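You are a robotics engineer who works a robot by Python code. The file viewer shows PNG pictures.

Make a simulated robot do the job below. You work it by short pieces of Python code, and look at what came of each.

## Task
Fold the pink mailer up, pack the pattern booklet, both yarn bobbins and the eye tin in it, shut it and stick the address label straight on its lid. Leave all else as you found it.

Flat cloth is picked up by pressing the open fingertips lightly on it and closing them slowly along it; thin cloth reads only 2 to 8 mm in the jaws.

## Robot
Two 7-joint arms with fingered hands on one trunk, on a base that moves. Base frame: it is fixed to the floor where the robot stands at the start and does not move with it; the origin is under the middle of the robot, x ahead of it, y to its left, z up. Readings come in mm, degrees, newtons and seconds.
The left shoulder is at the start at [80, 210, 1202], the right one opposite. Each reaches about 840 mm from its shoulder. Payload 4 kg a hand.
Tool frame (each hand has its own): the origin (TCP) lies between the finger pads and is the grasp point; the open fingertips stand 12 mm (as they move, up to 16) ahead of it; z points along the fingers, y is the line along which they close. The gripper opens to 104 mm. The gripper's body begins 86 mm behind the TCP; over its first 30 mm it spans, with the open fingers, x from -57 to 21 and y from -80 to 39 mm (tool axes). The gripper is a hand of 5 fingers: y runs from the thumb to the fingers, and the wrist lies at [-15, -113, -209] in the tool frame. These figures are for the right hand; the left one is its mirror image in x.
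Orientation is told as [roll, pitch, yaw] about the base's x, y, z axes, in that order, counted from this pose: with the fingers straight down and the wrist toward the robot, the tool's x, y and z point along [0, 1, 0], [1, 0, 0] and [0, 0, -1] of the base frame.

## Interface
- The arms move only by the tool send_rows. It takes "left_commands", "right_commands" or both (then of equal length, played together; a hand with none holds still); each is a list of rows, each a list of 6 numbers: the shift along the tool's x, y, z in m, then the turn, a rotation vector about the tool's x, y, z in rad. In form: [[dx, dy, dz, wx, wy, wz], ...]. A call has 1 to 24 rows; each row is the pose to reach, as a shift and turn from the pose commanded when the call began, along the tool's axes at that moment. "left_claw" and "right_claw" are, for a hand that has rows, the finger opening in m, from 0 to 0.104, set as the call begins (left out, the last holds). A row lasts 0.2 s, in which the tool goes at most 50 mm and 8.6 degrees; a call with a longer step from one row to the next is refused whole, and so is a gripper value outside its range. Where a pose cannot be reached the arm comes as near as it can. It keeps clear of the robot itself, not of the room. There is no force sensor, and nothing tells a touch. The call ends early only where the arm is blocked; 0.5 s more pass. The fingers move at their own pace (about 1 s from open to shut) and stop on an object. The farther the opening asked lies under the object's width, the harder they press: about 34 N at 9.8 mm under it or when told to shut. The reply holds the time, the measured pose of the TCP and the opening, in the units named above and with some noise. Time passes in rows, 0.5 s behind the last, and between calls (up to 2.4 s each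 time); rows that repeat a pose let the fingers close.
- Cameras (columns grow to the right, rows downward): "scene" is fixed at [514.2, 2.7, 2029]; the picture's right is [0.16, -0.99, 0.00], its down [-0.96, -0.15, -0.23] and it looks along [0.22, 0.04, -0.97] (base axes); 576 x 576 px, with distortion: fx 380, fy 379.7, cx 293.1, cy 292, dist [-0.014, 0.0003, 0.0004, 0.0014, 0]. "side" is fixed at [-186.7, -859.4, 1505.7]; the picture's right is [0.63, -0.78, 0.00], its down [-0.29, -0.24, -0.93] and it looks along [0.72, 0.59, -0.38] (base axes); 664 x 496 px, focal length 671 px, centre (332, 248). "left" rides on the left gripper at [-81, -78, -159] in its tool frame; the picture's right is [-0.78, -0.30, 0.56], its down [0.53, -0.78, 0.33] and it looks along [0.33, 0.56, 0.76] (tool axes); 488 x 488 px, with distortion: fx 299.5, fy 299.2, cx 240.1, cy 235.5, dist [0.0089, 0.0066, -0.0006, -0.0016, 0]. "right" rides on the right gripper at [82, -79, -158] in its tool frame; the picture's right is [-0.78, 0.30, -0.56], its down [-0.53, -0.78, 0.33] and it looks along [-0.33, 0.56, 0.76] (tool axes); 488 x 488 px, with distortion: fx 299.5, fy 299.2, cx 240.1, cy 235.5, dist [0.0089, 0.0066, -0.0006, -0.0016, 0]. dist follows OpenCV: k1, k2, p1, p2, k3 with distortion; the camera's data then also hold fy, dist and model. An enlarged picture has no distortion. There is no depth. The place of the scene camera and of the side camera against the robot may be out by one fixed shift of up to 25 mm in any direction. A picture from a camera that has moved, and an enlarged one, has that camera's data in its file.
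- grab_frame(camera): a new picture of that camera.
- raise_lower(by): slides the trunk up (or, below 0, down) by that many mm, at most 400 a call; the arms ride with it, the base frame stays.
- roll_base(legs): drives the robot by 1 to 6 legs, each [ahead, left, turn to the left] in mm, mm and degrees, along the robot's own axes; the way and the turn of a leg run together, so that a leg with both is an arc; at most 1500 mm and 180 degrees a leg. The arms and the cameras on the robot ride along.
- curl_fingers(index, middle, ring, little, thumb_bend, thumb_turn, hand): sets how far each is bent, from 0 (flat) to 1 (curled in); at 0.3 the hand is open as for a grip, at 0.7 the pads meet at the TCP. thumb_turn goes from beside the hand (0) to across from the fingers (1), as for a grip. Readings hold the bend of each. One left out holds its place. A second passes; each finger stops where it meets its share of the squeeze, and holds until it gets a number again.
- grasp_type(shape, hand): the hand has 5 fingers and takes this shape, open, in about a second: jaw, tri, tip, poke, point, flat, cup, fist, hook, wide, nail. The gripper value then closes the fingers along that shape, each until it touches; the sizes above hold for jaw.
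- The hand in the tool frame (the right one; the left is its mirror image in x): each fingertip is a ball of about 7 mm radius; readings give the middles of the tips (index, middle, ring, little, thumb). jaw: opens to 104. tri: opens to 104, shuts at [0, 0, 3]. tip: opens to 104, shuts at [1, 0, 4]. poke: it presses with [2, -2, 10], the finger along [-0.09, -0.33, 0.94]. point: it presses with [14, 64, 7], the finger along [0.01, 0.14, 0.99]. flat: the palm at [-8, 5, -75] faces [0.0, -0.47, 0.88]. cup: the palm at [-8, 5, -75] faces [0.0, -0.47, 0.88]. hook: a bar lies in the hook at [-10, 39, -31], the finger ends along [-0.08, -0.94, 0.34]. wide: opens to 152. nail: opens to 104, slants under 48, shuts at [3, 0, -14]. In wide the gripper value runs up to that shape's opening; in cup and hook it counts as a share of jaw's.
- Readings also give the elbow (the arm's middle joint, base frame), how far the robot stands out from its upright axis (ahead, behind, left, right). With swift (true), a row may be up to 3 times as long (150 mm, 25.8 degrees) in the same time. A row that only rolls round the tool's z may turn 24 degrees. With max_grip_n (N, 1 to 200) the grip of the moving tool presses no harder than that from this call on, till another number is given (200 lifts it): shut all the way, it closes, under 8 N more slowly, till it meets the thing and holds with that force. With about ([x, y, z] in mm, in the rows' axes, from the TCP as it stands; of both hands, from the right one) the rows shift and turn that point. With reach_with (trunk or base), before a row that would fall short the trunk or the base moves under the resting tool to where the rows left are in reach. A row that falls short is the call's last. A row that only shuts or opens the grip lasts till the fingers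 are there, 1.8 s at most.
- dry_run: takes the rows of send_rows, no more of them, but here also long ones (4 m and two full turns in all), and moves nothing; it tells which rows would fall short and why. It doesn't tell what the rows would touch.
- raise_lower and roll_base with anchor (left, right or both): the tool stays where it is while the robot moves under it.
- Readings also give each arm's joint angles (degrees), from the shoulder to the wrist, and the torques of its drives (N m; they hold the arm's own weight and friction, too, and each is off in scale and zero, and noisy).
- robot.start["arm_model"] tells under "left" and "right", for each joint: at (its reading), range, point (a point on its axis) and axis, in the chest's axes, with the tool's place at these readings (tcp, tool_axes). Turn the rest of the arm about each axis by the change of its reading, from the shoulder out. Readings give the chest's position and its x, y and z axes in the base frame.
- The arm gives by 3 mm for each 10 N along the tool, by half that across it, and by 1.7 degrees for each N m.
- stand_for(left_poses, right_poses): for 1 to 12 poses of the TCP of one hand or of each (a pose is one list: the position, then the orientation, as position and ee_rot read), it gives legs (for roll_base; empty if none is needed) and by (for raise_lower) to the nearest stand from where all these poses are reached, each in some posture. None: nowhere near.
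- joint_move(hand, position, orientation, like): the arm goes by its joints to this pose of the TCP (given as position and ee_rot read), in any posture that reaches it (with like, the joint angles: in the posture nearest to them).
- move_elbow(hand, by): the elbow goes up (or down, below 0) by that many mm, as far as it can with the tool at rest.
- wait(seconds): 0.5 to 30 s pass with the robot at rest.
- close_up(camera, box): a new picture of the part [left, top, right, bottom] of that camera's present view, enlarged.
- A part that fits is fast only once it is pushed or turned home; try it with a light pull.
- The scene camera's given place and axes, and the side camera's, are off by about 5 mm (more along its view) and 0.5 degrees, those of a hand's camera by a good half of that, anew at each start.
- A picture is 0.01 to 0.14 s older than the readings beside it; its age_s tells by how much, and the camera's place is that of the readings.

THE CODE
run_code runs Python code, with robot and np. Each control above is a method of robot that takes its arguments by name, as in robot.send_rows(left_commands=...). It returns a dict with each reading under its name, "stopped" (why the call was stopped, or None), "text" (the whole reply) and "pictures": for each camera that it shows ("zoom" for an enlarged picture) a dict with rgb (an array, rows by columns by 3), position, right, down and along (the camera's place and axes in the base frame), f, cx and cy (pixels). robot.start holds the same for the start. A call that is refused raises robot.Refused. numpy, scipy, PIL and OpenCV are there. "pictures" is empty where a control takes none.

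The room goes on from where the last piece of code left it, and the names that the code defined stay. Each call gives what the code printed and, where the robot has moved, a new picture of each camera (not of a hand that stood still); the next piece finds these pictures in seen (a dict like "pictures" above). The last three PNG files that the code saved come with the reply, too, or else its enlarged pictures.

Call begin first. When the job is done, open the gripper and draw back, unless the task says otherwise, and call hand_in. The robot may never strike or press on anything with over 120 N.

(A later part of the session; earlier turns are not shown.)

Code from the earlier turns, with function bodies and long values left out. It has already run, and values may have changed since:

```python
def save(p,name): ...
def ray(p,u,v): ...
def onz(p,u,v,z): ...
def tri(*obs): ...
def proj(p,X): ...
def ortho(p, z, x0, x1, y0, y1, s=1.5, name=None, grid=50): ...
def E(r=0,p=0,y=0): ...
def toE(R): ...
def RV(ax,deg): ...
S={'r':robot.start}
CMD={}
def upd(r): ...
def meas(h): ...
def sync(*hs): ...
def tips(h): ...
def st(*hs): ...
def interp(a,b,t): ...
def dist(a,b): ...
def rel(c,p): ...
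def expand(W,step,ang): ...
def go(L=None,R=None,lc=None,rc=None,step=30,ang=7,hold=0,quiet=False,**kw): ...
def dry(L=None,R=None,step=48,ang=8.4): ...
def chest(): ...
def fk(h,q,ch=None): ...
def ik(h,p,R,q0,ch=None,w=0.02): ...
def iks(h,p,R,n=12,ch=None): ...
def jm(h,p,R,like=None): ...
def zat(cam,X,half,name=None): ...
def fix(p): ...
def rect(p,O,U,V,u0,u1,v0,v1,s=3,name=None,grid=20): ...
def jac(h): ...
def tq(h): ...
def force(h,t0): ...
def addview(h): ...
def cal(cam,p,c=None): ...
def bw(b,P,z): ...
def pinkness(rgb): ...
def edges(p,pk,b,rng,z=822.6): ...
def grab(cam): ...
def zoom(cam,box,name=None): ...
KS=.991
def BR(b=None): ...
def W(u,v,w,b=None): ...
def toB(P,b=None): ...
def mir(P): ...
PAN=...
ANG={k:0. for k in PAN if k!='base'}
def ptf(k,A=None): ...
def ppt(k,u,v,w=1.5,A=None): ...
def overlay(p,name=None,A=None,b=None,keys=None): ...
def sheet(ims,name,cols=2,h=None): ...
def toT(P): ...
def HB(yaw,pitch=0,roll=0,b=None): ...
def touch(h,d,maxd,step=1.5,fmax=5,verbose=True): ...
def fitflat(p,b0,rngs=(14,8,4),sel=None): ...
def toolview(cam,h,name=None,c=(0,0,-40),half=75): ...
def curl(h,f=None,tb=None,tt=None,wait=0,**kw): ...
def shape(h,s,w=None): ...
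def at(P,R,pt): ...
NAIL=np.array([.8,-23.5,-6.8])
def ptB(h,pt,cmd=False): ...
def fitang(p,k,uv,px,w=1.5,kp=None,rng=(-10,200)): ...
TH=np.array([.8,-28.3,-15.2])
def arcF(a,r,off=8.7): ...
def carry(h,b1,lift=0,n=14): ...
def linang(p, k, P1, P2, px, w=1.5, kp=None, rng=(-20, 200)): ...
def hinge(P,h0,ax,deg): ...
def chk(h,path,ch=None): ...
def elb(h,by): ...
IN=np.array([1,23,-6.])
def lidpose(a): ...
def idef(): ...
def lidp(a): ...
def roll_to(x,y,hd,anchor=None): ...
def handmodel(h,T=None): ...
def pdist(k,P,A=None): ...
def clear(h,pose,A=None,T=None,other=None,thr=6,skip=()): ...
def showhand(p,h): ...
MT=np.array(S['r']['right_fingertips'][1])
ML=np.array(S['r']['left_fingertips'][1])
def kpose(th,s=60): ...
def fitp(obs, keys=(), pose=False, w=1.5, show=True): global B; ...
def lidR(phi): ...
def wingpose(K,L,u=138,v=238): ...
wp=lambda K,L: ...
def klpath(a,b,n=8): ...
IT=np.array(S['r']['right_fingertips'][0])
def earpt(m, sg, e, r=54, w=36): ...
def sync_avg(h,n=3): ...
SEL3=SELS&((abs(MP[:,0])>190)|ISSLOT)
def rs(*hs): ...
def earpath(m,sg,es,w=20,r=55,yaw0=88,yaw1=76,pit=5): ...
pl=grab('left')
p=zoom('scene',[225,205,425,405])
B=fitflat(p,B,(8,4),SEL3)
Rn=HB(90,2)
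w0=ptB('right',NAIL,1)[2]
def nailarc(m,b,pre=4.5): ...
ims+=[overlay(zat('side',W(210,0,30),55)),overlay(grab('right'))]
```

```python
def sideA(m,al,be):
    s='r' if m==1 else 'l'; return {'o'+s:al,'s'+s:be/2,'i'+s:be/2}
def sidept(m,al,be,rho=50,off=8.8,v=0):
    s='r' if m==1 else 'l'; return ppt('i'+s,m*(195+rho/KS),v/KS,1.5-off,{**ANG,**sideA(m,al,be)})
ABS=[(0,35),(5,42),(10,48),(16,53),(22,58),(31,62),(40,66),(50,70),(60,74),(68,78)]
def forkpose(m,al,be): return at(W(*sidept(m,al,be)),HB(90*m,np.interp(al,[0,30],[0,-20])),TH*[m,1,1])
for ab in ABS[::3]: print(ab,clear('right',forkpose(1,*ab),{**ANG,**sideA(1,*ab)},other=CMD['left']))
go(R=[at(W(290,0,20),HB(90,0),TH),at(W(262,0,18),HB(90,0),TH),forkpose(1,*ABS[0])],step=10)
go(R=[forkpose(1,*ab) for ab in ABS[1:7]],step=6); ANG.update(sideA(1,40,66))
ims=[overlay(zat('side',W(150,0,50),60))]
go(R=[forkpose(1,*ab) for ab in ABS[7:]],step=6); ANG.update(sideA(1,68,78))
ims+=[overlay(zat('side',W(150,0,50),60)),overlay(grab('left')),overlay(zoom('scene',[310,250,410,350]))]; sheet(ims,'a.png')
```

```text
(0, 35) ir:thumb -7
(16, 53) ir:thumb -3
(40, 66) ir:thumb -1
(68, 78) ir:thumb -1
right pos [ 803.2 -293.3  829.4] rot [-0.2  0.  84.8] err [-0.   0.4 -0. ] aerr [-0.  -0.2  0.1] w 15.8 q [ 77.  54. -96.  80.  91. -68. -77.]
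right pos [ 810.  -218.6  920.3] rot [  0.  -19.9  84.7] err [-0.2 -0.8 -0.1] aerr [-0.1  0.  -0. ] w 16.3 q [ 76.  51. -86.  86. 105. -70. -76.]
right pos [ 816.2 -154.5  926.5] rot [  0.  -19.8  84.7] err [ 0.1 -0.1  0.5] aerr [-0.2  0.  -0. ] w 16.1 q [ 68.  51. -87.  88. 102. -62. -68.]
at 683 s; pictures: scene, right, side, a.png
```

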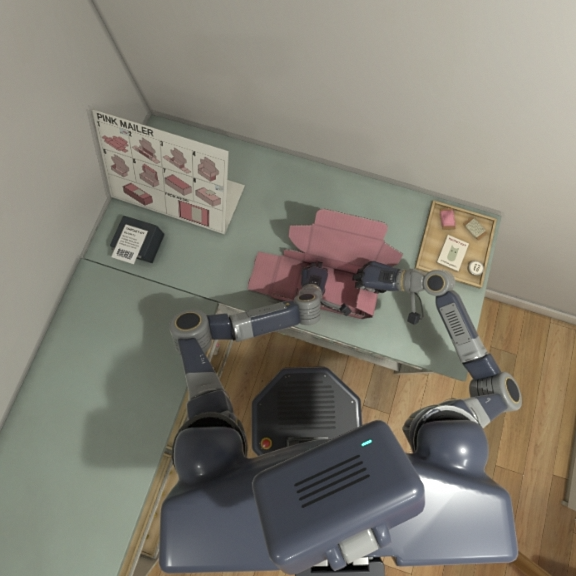

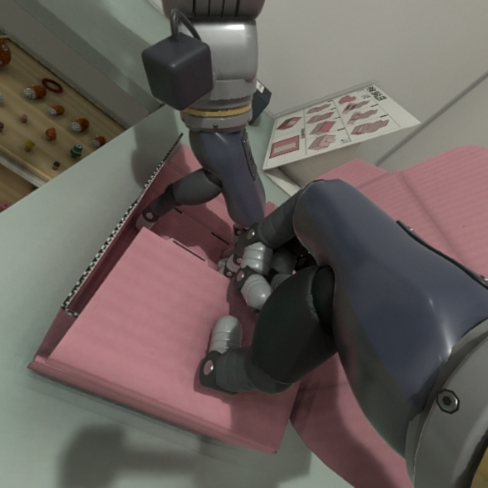

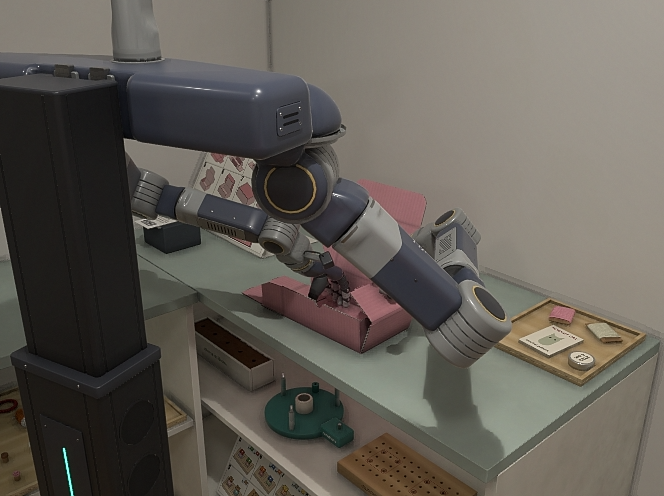

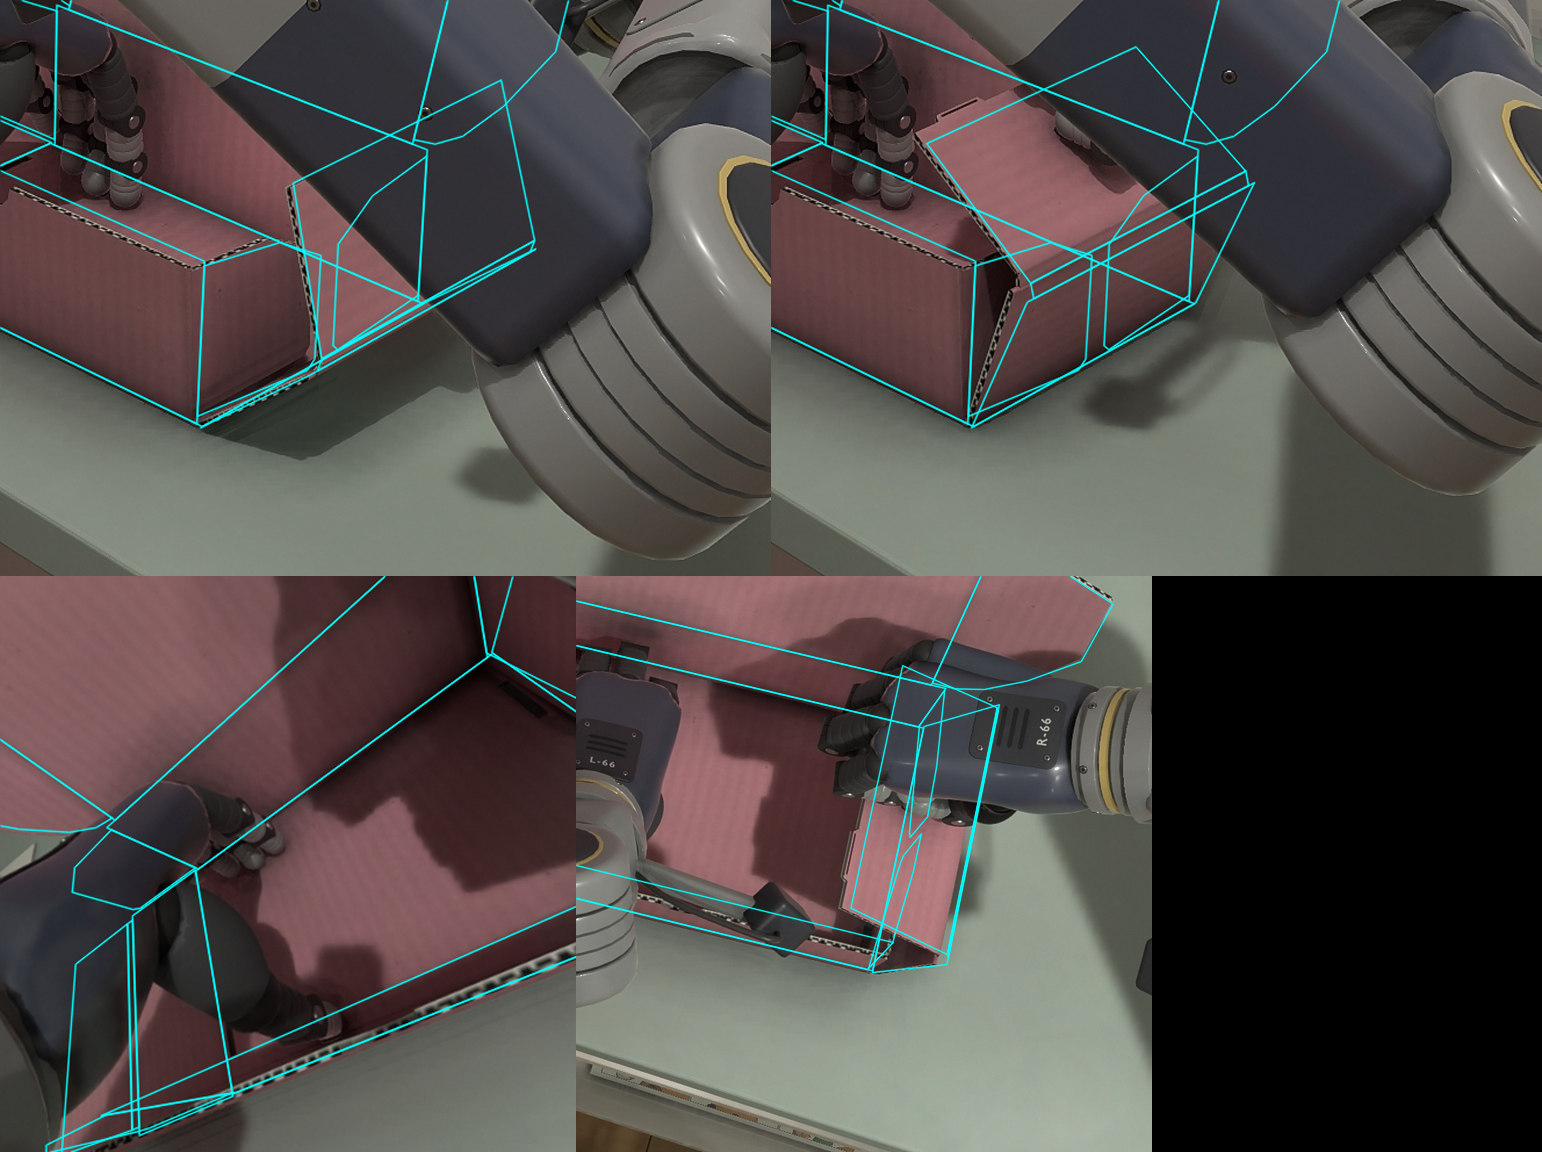

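```python
go(R=[forkpose(1,*ab) for ab in [(60,70),(50,58),(40,45),(30,32)]]+[at(W(270,0,110),HB(90,-20),TH)],step=10)
shape('right','jaw',68)
ANG.update(sideA(1,38,36))
pr=grab('right'); ps=zat('side',W(150,0,50),60); sheet([overlay(ps),overlay(pr)],'a.png')
```

```text
right pos [ 800.2 -322.   924.9] rot [  0.  -19.9  84.7] err [-0.5 -0.8 -0.2] aerr [-0.1  0.  -0. ] w 16.3 q [ 85.  55. -84.  78. 111. -83. -88.]
right jaw [[6.1, 41.5, 4.6], [-10.9, 41.1, 4.3], [-26.4, 42.8, 0.4], [-41.9, 42.6, -13.2], [-0.2, -41.2, 2.9]]
at 691 s; pictures: scene, right, side, a.png
```

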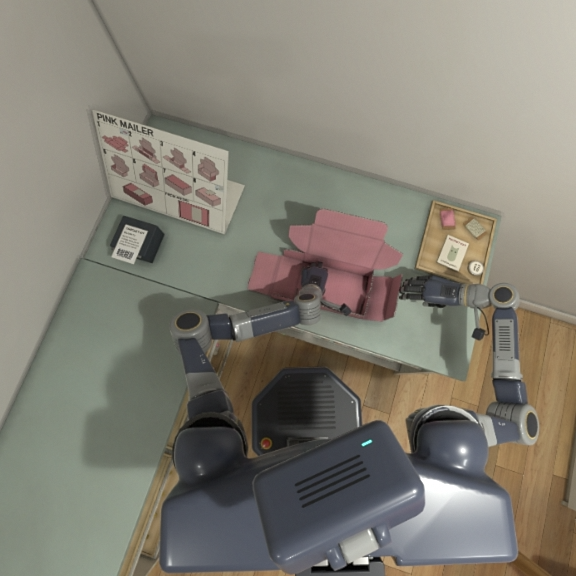

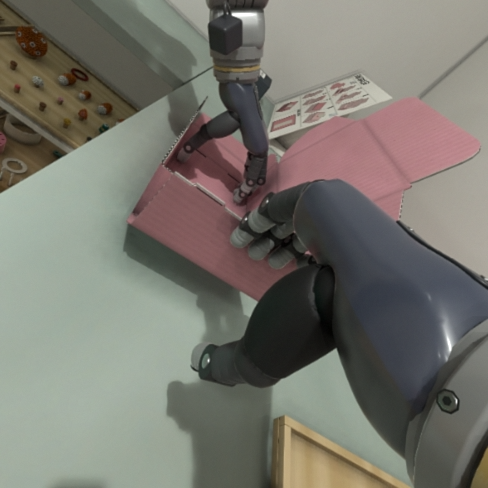

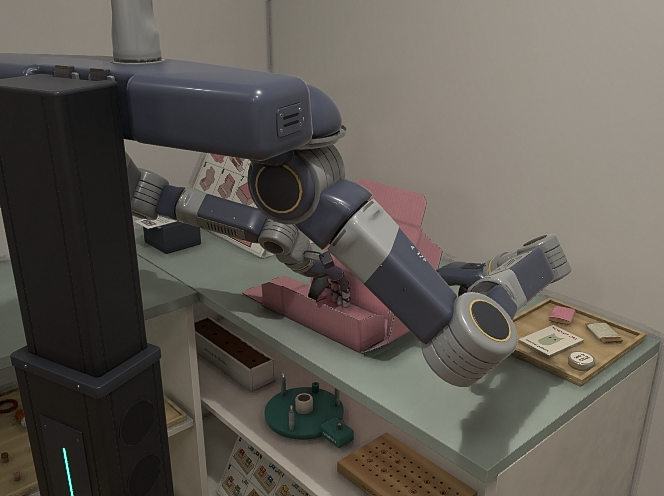

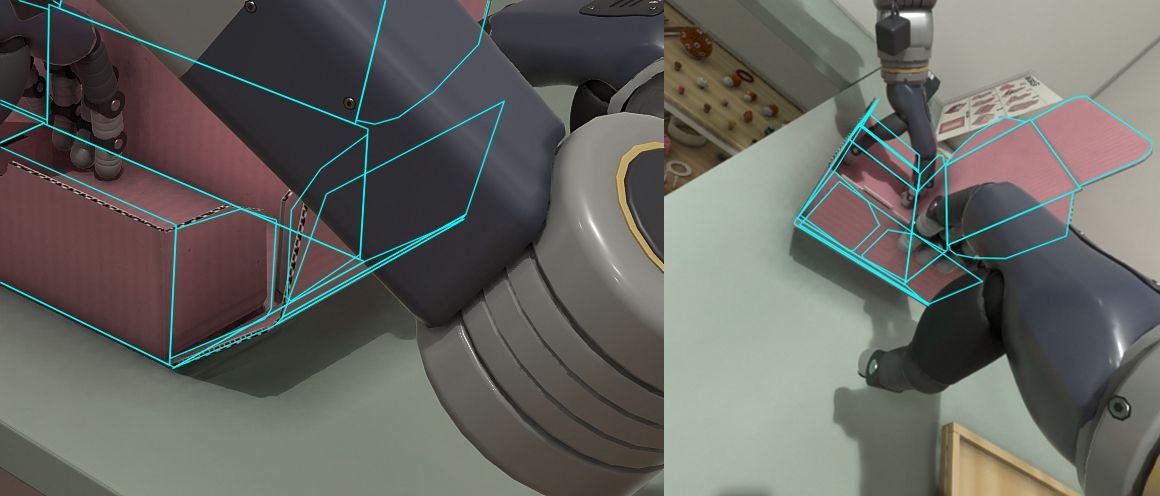

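```python
def cpose(m,al,be,pitch,op,rho=48,v=-11):
    F=sidept(m,al,be,rho); R=HB(90*m,pitch)
    return at(W(F[0],v,F[2]),R,[0,op/2+7.3,4.3])
seq=[(38,42),(45,52),(55,62),(68,72),(80,78),(88,84)]
for ab in seq:
    P=cpose(1,*ab,-34,66); print(ab,toB(P[0]+P[1]@[0,-40.3,3]),clear('right',P,{**ANG,**sideA(1,*ab)},other=CMD['left']))
P0=cpose(1,38,30,-34,66); chk('right',[P0,cpose(1,88,84,-34,66)])
go(R=[(P0[0]+BR()@[25,0,0],P0[1]),P0],rc=66); print(toB(S['r']['right_elbow']))
go(R=[cpose(1,*ab,-34,66) for ab in seq],step=6); ANG.update(sideA(1,88,84)); print(toB(tips('right')))
sheet([overlay(zat('side',W(110,0,50),50)),overlay(grab('right')),overlay(grab('left')),overlay(zoom('scene',[310,250,410,350]))],'a.png')
```

```text
(38, 42) [259.1 -11.   53.9] ir:idx -1
(45, 52) [237.9 -11.   64.2] ir:idx -1
(55, 62) [209.6 -11.   70.8] ir:idx -1
(68, 72) [175.8 -11.   69.3] ir:idx -0
(80, 78) [149.4 -11.   61.5] ir:idx -0
(88, 84) [133.1 -11.   51.1] ir:idx 0
right [ 84.  42. -73.  66. 110. -94. -99.] e 0.0 mg 21 elbow [ 425. -295.  208.]
right [ 71.  26. -63.  79.  94. -85. -87.] e 0.0 mg 30 elbow [ 349. -294.  163.]
right pos [ 788.  -319.6  893.5] rot [ -0.1 -34.   84.6] err [-1.1 -0.6 -0.2] aerr [-0.  -0.1 -0.2] w 65.9 q [  86.   47.  -83.   66.  118.  -89. -102.]
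[ 448.1 -293.6  231.7]
right pos [ 801.1 -182.9  895.3] rot [ -0.1 -34.1  84.6] err [-0.4  1.  -0.5] aerr [ 0.1 -0.1 -0.2] w 67.2 q [ 78.  40. -87.  79. 113. -71. -91.]
[[ 65.3 -17.6  94.9]
 [ 64.    1.   94.9]
 [ 66.2  15.   98. ]
 [ 73.4  30.8 109.4]
 [133.  -11.4  50.1]]
at 698 s; pictures: scene, right, side, a.png
```

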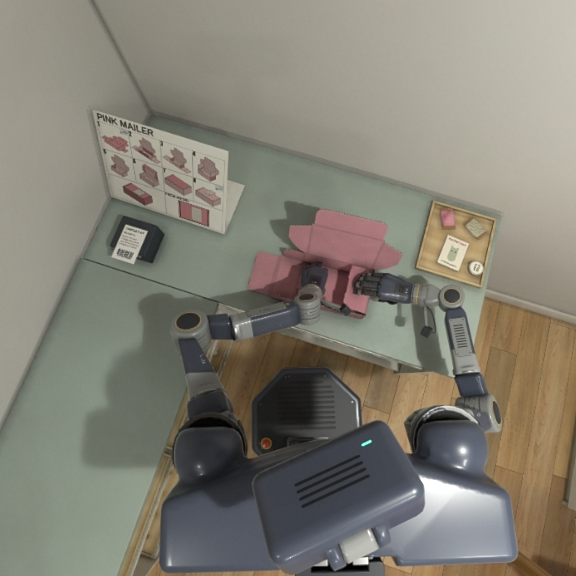

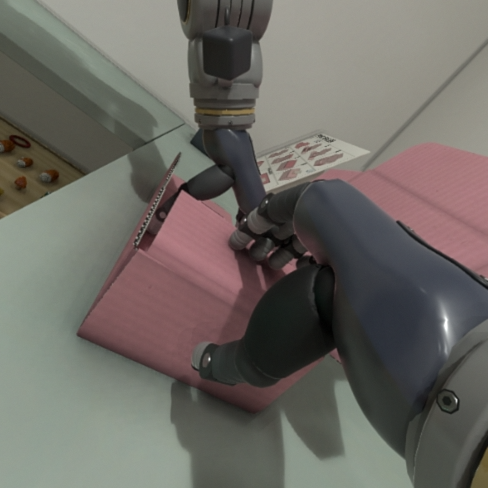

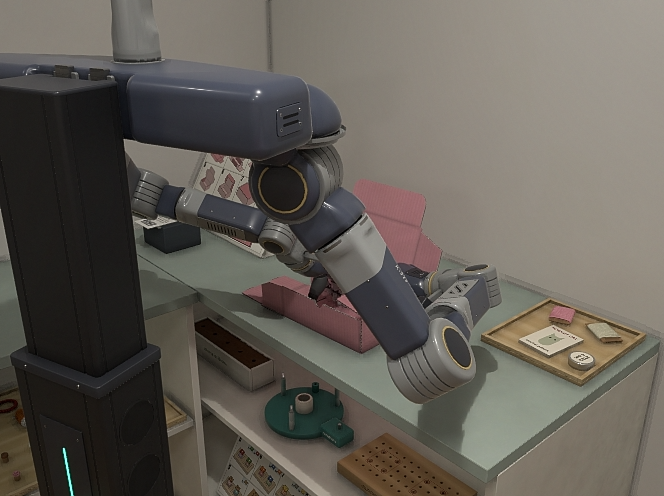

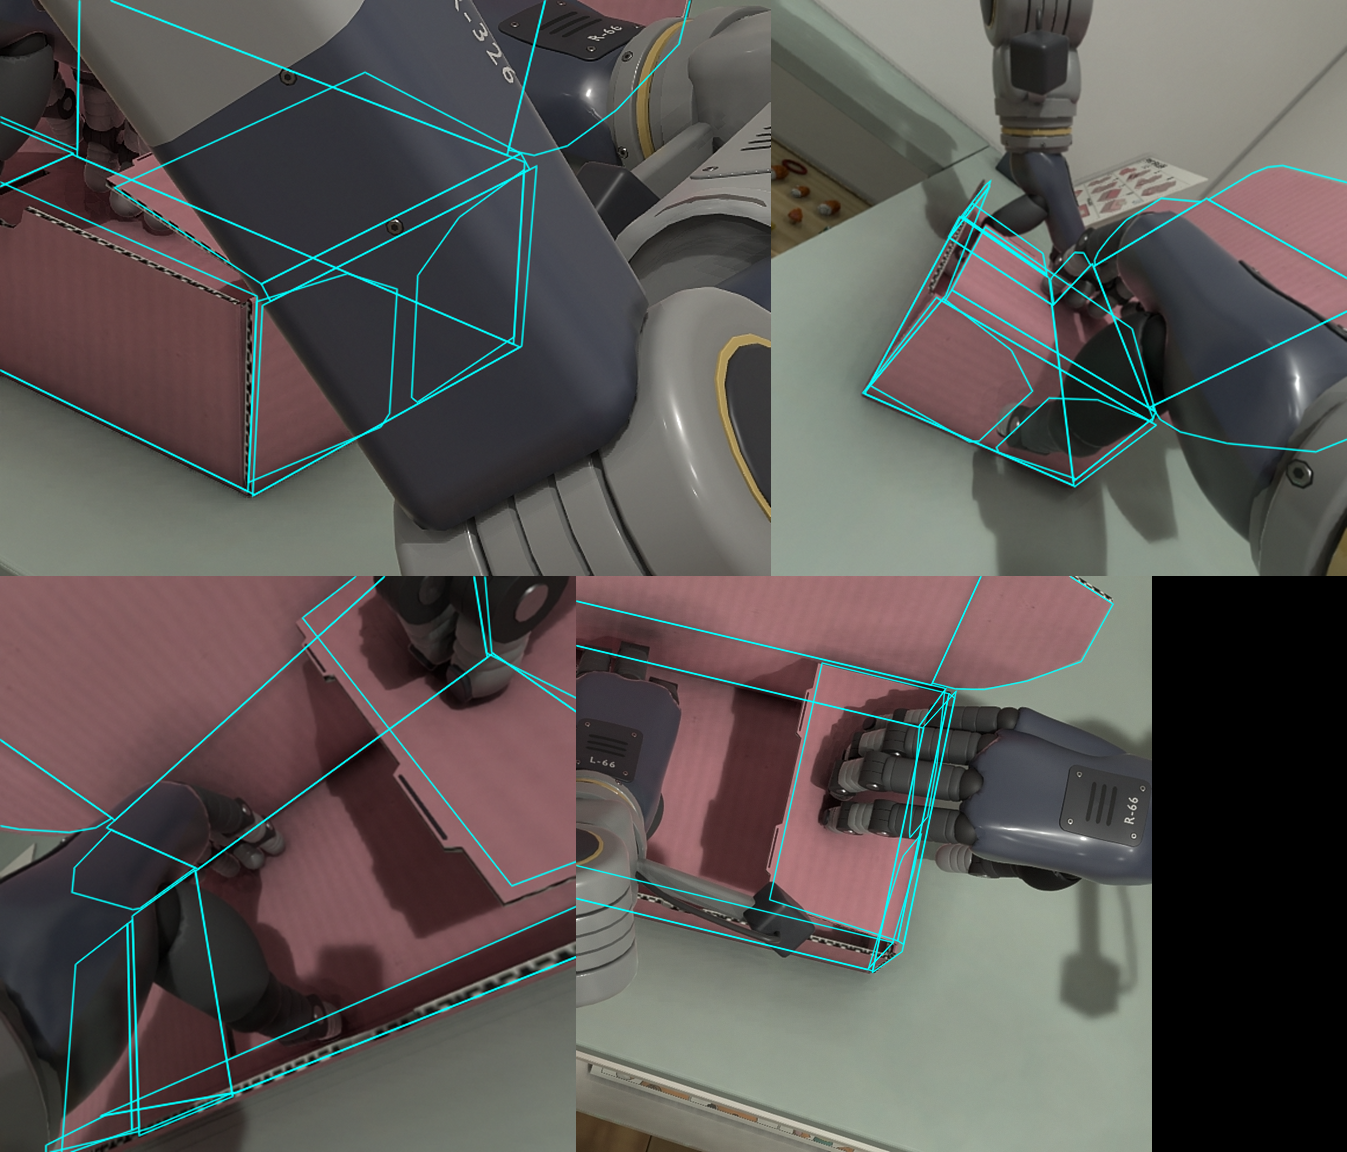

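```python
def rollpose(m,be,wt,rho=48,ut=121.8,v=-11):
    F=sidept(m,90,be,rho); d=np.array([-(abs(F[0])-ut),F[2]-wt]); L=np.linalg.norm(d); pit=-np.degrees(np.arctan2(d[1],d[0]))
    R=HB(90*m,pit); return at(W(m*ut,v,wt),R,[0,-L/2,3.3]),L-14.6,pit
ROLL=[(88,50),(100,47),(110,44),(120,41),(130,38),(140,35),(150,32),(160,30),(170,28)]
for be,wt in ROLL: P,op,pit=rollpose(1,be,wt); print(be,round(op,1),round(pit,1))
def doroll(m,items):
    key='R' if m==1 else 'L'; h='right' if m==1 else 'left'
    for be,wt in items:
        P,op,pit=rollpose(m,be,wt); last=S.get('op',{}).get(h,999); kw={}
        if abs(op-last)>=3.2: kw={h[0]+'c':op}; S.setdefault('op',{})[h]=op
        go(**{key:P},**kw,step=6,ang=4,quiet=True); ANG.update(sideA(m,90,be)); print(be,S['r'][h+'_grip_width'],toB(tips(h))[[0,1,4]].round().tolist())
S['op']={'right':66}
doroll(1,ROLL[:5])
sheet([overlay(grab('right')),overlay(grab('left')),overlay(zoom('scene',[310,250,410,350]))],'a.png',3)
```

```text
88 57.9 -33.4
100 55.4 -27.5
110 52.5 -23.1
120 48.7 -19.0
130 44.1 -15.3
140 38.5 -11.9
150 32.2 -9.0
160 24.9 -5.6
170 17.2 -3.0
88 57.2 [[62.0, -16.0, 90.0], [61.0, 1.0, 90.0], [122.0, -11.0, 50.0]]
100 57.3 [[59.0, -17.0, 80.0], [59.0, 0.0, 78.0], [123.0, -11.0, 46.0]]
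110 52.0 [[60.0, -17.0, 71.0], [59.0, -0.0, 71.0], [122.0, -11.0, 45.0]]
120 49.3 [[62.0, -16.0, 60.0], [62.0, 0.0, 61.0], [123.0, -11.0, 40.0]]
130 43.3 [[67.0, -16.0, 54.0], [66.0, 0.0, 54.0], [121.0, -11.0, 39.0]]
at 702 s; pictures: scene, right, side, a.png
```

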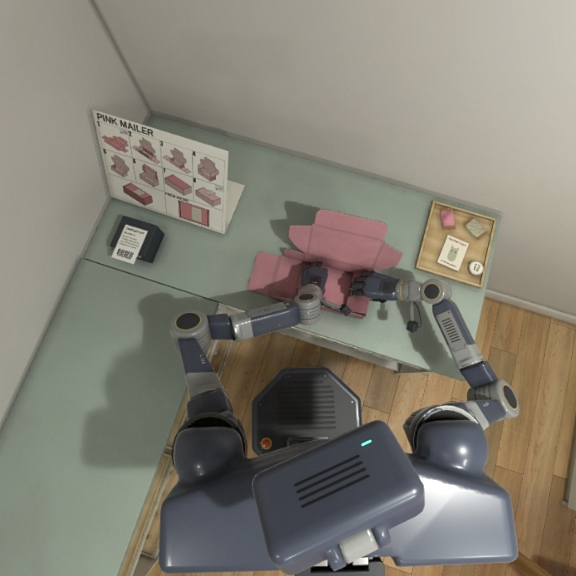

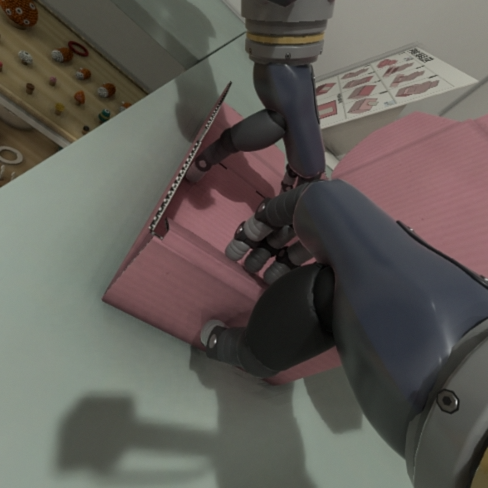

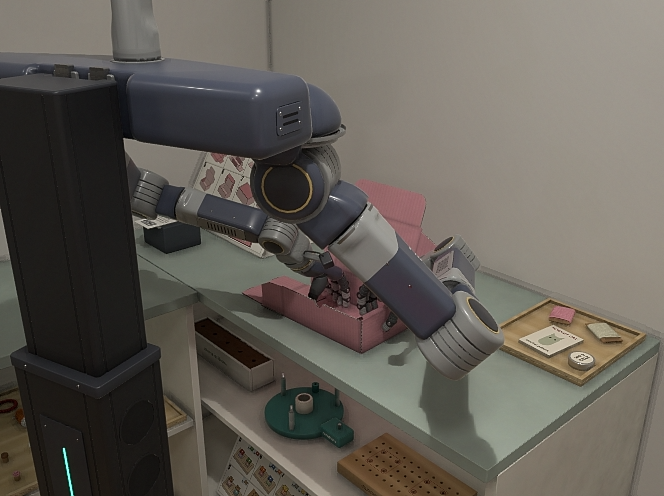

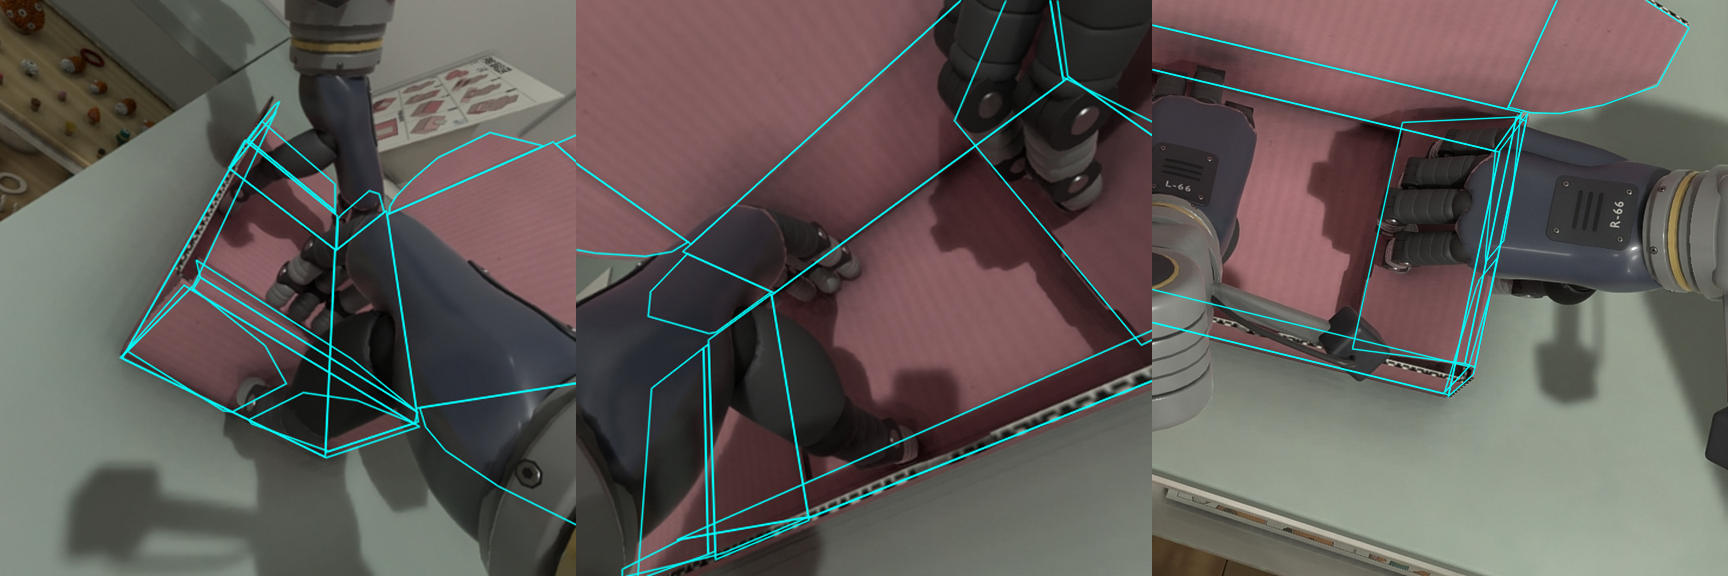

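```python
doroll(1,ROLL[5:])
ims=[overlay(zat('left',W(105,20,10),90))]
P,op,pit=rollpose(1,180,27); go(R=(P[0],HB(90,1)),rc=8,hold=2,step=5,ang=3); print(S['r']['right_grip_width'],toB(tips('right')))
ANG.update(sideA(1,90,180)); ims+=[zat('left',W(105,20,10),90)['rgb']]
sheet(ims+[zat('right',W(110,-50,50),100)['rgb'],zoom('scene',[330,260,400,330])['rgb']],'a.png',2)
```

```text
140 38.4 [[71.0, -16.0, 46.0], [69.0, 0.0, 46.0], [118.0, -11.0, 38.0]]
150 29.5 [[80.0, -16.0, 40.0], [81.0, 1.0, 41.0], [118.0, -10.0, 37.0]]
160 25.3 [[86.0, -15.0, 34.0], [86.0, 1.0, 35.0], [119.0, -10.0, 32.0]]
170 21.3 [[94.0, -15.0, 33.0], [93.0, 1.0, 33.0], [118.0, -10.0, 35.0]]
right pos [ 801.3 -192.8  852.3] rot [ 0.   0.8 84.8] err [ 0.6 -0.4  2.4] aerr [ 0.2 -0.   0.1] w 15.4 q [ 65.  55. -98.  88.  85. -60. -57.]
15.4 [[ 98.1 -14.5  31.1]
 [ 96.7   0.4  30.7]
 [ 97.6  17.1  33.5]
 [ 96.2  31.9  43.7]
 [117.  -10.3  32.7]]
at 706 s; pictures: scene, right, side, a.png
```

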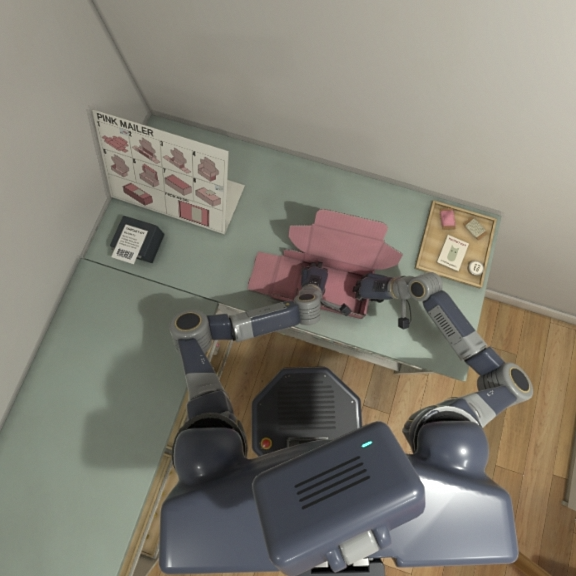

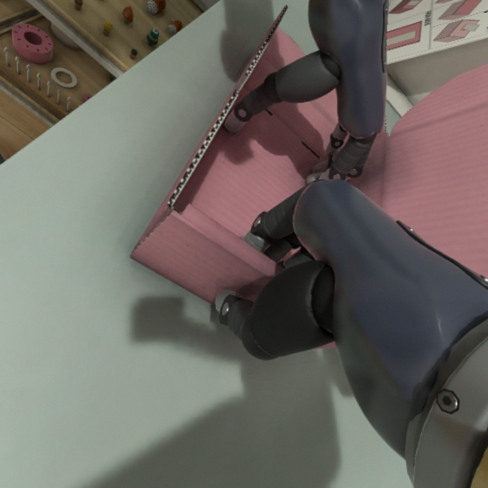

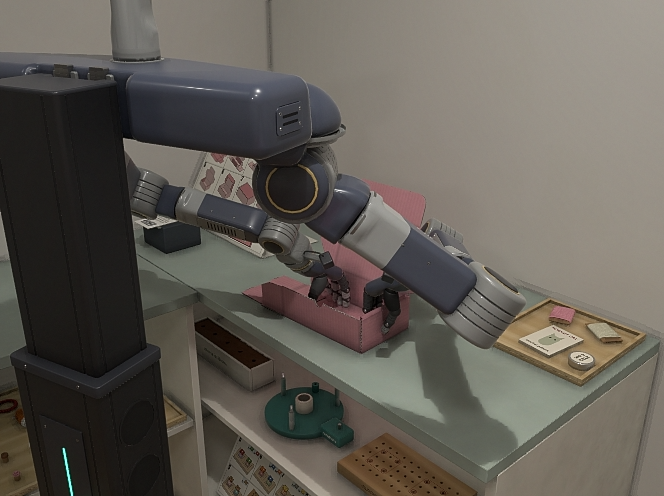

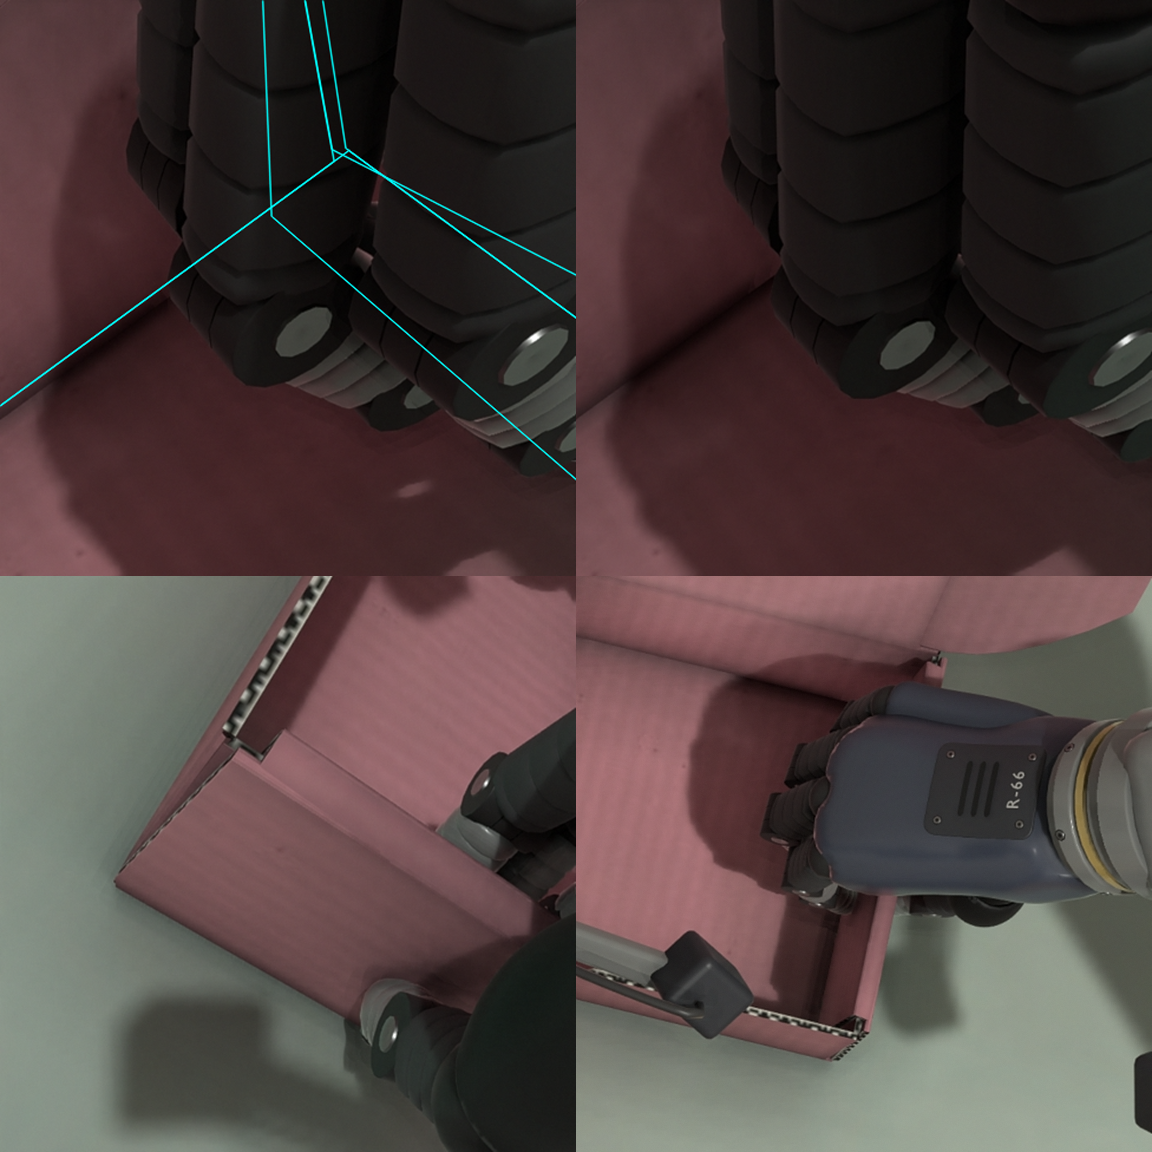

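```python
import inspect
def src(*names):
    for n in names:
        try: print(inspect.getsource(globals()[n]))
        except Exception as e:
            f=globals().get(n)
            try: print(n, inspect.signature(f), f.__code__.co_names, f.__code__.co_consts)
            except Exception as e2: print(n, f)
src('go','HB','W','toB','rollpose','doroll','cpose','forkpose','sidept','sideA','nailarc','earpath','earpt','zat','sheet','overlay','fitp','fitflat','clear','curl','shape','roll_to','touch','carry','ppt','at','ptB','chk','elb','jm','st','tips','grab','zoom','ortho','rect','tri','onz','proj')
print(ROLL,ABS,B,ANG)
print(NAIL,TH,IN,IT,MT,ML)
st()
```

```text
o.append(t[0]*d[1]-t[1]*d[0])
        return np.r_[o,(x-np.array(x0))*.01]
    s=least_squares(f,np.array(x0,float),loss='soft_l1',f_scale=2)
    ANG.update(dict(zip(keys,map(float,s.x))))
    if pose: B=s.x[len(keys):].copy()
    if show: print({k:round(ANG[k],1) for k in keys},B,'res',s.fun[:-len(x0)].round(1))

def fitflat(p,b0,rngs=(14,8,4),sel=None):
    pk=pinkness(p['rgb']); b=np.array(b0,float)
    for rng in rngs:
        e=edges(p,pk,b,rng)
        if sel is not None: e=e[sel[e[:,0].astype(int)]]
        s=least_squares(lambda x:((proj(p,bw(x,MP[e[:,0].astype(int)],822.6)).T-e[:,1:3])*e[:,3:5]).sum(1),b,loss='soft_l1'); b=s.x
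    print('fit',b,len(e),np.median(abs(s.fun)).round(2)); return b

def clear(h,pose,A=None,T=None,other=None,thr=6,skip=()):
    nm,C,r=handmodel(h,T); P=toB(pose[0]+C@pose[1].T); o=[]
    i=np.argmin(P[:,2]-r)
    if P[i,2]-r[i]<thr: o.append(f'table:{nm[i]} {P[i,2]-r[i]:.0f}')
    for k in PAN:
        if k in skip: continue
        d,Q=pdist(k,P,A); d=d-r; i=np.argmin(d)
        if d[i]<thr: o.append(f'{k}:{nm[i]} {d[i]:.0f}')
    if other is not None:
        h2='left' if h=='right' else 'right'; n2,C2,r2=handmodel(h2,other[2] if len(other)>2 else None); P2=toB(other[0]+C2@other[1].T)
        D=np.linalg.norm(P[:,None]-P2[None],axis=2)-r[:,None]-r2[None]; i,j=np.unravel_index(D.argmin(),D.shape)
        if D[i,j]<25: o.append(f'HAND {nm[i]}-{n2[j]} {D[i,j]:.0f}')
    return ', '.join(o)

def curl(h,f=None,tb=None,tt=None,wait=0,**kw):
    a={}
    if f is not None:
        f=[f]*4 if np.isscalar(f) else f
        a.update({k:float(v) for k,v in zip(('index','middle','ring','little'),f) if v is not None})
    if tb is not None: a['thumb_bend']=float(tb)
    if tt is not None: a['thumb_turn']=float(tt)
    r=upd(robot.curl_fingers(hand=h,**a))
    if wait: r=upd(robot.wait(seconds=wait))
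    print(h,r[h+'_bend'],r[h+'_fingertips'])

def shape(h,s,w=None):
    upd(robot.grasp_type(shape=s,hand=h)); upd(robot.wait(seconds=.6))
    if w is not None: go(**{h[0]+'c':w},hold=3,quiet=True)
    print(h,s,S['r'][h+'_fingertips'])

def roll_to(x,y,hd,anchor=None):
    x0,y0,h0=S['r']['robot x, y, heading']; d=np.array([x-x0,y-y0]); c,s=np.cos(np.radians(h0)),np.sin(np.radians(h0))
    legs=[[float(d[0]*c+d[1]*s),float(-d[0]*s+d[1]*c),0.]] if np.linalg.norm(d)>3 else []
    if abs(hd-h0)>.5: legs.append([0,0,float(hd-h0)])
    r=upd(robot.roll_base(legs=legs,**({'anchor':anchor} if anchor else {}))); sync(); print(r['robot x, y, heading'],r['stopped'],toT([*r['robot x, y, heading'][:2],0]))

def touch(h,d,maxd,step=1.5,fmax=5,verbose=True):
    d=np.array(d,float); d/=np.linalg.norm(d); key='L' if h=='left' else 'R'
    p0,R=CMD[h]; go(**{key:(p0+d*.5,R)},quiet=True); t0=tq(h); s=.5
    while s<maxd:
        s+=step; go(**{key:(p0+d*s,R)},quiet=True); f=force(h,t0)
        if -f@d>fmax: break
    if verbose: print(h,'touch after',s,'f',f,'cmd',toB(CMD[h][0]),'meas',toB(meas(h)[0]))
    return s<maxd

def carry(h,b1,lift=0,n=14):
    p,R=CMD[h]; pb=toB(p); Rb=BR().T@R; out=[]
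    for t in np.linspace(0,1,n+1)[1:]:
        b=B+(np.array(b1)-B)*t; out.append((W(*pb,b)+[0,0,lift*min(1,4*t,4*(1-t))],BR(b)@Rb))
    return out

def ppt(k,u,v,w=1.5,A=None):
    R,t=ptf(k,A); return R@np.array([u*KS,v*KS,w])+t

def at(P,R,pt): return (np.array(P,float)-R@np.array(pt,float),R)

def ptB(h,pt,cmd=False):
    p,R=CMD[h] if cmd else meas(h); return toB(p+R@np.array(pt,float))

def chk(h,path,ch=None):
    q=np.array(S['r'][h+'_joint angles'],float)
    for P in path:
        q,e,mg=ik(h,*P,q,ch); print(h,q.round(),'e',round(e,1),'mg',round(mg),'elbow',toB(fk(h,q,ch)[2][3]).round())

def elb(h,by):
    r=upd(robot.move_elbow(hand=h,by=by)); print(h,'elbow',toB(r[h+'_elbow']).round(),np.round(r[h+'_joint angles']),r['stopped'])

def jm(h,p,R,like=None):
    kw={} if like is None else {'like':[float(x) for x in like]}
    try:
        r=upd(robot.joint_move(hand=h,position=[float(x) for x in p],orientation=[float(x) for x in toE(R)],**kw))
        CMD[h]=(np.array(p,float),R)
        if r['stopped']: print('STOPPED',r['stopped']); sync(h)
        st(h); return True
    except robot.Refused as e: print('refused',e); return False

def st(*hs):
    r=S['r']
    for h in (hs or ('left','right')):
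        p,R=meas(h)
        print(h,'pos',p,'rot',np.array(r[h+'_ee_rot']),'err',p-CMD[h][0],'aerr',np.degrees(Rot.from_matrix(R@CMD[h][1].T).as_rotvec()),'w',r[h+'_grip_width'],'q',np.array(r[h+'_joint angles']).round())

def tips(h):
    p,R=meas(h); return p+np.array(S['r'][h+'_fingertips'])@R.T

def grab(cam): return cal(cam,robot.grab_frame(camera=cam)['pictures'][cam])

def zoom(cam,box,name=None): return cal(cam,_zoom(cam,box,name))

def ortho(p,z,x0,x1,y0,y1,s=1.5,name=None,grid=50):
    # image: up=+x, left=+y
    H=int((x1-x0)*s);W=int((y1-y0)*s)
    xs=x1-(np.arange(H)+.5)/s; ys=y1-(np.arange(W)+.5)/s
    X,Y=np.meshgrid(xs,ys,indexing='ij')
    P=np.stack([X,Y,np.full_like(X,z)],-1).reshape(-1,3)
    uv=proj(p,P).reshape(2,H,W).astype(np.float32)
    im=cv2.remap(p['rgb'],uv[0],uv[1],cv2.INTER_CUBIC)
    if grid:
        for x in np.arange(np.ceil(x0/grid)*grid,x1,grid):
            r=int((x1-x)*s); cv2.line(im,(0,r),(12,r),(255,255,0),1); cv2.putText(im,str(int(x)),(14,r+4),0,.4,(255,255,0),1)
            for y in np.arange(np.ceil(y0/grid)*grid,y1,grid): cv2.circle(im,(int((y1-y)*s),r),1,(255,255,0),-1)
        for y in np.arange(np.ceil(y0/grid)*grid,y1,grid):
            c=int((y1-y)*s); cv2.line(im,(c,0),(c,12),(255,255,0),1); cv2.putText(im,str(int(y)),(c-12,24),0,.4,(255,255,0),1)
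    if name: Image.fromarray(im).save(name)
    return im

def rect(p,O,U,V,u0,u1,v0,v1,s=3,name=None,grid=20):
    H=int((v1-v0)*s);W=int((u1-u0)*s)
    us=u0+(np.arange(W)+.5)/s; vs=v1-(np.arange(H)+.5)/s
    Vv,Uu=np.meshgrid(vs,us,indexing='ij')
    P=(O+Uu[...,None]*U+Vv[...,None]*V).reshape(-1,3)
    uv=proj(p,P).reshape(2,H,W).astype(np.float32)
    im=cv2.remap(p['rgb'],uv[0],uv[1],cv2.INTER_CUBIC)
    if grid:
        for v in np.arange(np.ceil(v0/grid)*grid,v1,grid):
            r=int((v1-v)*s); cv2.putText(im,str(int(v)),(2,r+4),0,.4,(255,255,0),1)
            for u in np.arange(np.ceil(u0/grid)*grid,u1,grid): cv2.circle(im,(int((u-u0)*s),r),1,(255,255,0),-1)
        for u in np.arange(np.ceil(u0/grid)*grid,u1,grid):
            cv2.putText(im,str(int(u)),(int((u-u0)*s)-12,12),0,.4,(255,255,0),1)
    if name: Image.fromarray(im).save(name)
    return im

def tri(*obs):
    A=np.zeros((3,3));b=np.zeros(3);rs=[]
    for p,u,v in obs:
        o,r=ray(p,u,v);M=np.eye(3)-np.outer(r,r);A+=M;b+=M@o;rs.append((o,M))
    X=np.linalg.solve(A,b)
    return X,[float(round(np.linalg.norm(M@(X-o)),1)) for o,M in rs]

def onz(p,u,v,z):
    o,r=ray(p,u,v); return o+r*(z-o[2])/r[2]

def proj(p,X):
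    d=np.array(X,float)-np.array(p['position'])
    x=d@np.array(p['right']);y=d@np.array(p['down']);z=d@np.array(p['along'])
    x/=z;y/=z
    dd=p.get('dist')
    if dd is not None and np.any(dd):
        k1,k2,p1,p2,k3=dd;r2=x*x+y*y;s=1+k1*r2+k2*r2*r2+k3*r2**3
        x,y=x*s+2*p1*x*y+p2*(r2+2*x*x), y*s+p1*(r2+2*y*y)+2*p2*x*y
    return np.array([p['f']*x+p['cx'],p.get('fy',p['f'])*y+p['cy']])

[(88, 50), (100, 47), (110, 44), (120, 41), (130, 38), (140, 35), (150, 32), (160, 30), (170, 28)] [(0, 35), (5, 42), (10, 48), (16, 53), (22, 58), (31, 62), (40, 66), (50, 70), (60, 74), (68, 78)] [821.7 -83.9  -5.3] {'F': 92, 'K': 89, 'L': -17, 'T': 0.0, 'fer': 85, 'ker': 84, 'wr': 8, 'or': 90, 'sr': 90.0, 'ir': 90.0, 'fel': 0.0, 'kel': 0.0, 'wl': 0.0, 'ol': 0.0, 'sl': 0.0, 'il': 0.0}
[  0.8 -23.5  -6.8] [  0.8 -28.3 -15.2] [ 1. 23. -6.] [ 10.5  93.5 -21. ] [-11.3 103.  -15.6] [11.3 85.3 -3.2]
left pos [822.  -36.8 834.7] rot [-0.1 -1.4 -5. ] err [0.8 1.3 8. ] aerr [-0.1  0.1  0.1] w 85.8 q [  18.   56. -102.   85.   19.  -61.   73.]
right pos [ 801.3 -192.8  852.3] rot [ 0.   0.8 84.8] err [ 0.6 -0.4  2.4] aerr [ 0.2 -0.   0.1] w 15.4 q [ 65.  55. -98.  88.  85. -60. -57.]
at 706 s; pictures: none, as the robot has not moved
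```

```python
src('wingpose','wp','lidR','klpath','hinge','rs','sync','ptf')
print(PAN)
ims=[zat('scene',W(0,0,30),280)['rgb'],zat('side',W(40,0,40),200)['rgb'],grab('left')['rgb'],grab('right')['rgb']]
sheet(ims,'a.png',2,600)
```

```text
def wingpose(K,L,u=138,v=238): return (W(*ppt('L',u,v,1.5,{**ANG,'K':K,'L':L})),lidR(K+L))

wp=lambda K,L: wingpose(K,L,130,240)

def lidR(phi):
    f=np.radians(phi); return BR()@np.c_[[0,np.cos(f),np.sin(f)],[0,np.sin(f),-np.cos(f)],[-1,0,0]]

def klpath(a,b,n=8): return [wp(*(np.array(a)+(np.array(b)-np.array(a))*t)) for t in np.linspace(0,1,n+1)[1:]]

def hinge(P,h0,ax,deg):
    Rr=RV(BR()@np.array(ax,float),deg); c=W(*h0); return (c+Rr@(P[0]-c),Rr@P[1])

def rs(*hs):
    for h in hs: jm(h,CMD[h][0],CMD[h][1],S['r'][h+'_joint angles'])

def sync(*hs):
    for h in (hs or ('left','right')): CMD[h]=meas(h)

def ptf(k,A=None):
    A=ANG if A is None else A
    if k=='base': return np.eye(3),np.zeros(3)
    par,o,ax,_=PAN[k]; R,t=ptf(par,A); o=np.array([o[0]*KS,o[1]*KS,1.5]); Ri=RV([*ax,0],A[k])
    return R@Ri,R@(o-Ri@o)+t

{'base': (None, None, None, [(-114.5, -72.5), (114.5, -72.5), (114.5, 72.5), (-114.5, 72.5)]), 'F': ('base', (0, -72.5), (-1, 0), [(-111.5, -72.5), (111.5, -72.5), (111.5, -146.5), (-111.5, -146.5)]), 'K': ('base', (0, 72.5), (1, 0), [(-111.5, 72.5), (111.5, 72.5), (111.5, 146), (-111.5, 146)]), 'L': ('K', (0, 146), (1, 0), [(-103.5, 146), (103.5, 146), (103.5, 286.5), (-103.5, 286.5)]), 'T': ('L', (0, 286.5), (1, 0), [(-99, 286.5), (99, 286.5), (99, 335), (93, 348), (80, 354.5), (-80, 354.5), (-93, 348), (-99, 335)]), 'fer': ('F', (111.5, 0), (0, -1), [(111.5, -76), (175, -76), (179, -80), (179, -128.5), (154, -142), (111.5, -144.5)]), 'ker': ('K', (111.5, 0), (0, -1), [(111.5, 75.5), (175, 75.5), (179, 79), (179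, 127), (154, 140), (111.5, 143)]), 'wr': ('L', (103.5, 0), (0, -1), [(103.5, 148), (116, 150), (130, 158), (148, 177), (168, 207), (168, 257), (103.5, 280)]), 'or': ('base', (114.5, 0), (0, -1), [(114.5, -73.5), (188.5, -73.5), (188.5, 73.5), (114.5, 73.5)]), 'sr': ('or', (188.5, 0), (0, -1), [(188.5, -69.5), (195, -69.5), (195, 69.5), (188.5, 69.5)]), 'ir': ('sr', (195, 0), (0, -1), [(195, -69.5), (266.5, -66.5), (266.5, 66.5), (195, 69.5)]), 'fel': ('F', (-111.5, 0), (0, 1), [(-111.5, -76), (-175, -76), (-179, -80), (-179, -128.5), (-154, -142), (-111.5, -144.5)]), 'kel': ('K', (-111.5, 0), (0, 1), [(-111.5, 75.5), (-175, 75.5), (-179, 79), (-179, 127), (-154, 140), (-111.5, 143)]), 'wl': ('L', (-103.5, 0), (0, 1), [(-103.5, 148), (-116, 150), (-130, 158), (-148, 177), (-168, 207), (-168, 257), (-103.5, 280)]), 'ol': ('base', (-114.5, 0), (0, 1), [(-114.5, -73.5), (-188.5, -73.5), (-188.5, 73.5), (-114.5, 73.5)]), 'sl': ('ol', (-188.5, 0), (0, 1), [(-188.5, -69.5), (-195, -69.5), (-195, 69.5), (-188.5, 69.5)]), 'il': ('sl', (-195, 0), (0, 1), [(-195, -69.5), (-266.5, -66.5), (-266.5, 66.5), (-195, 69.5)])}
at 706 s; pictures: a.png
```

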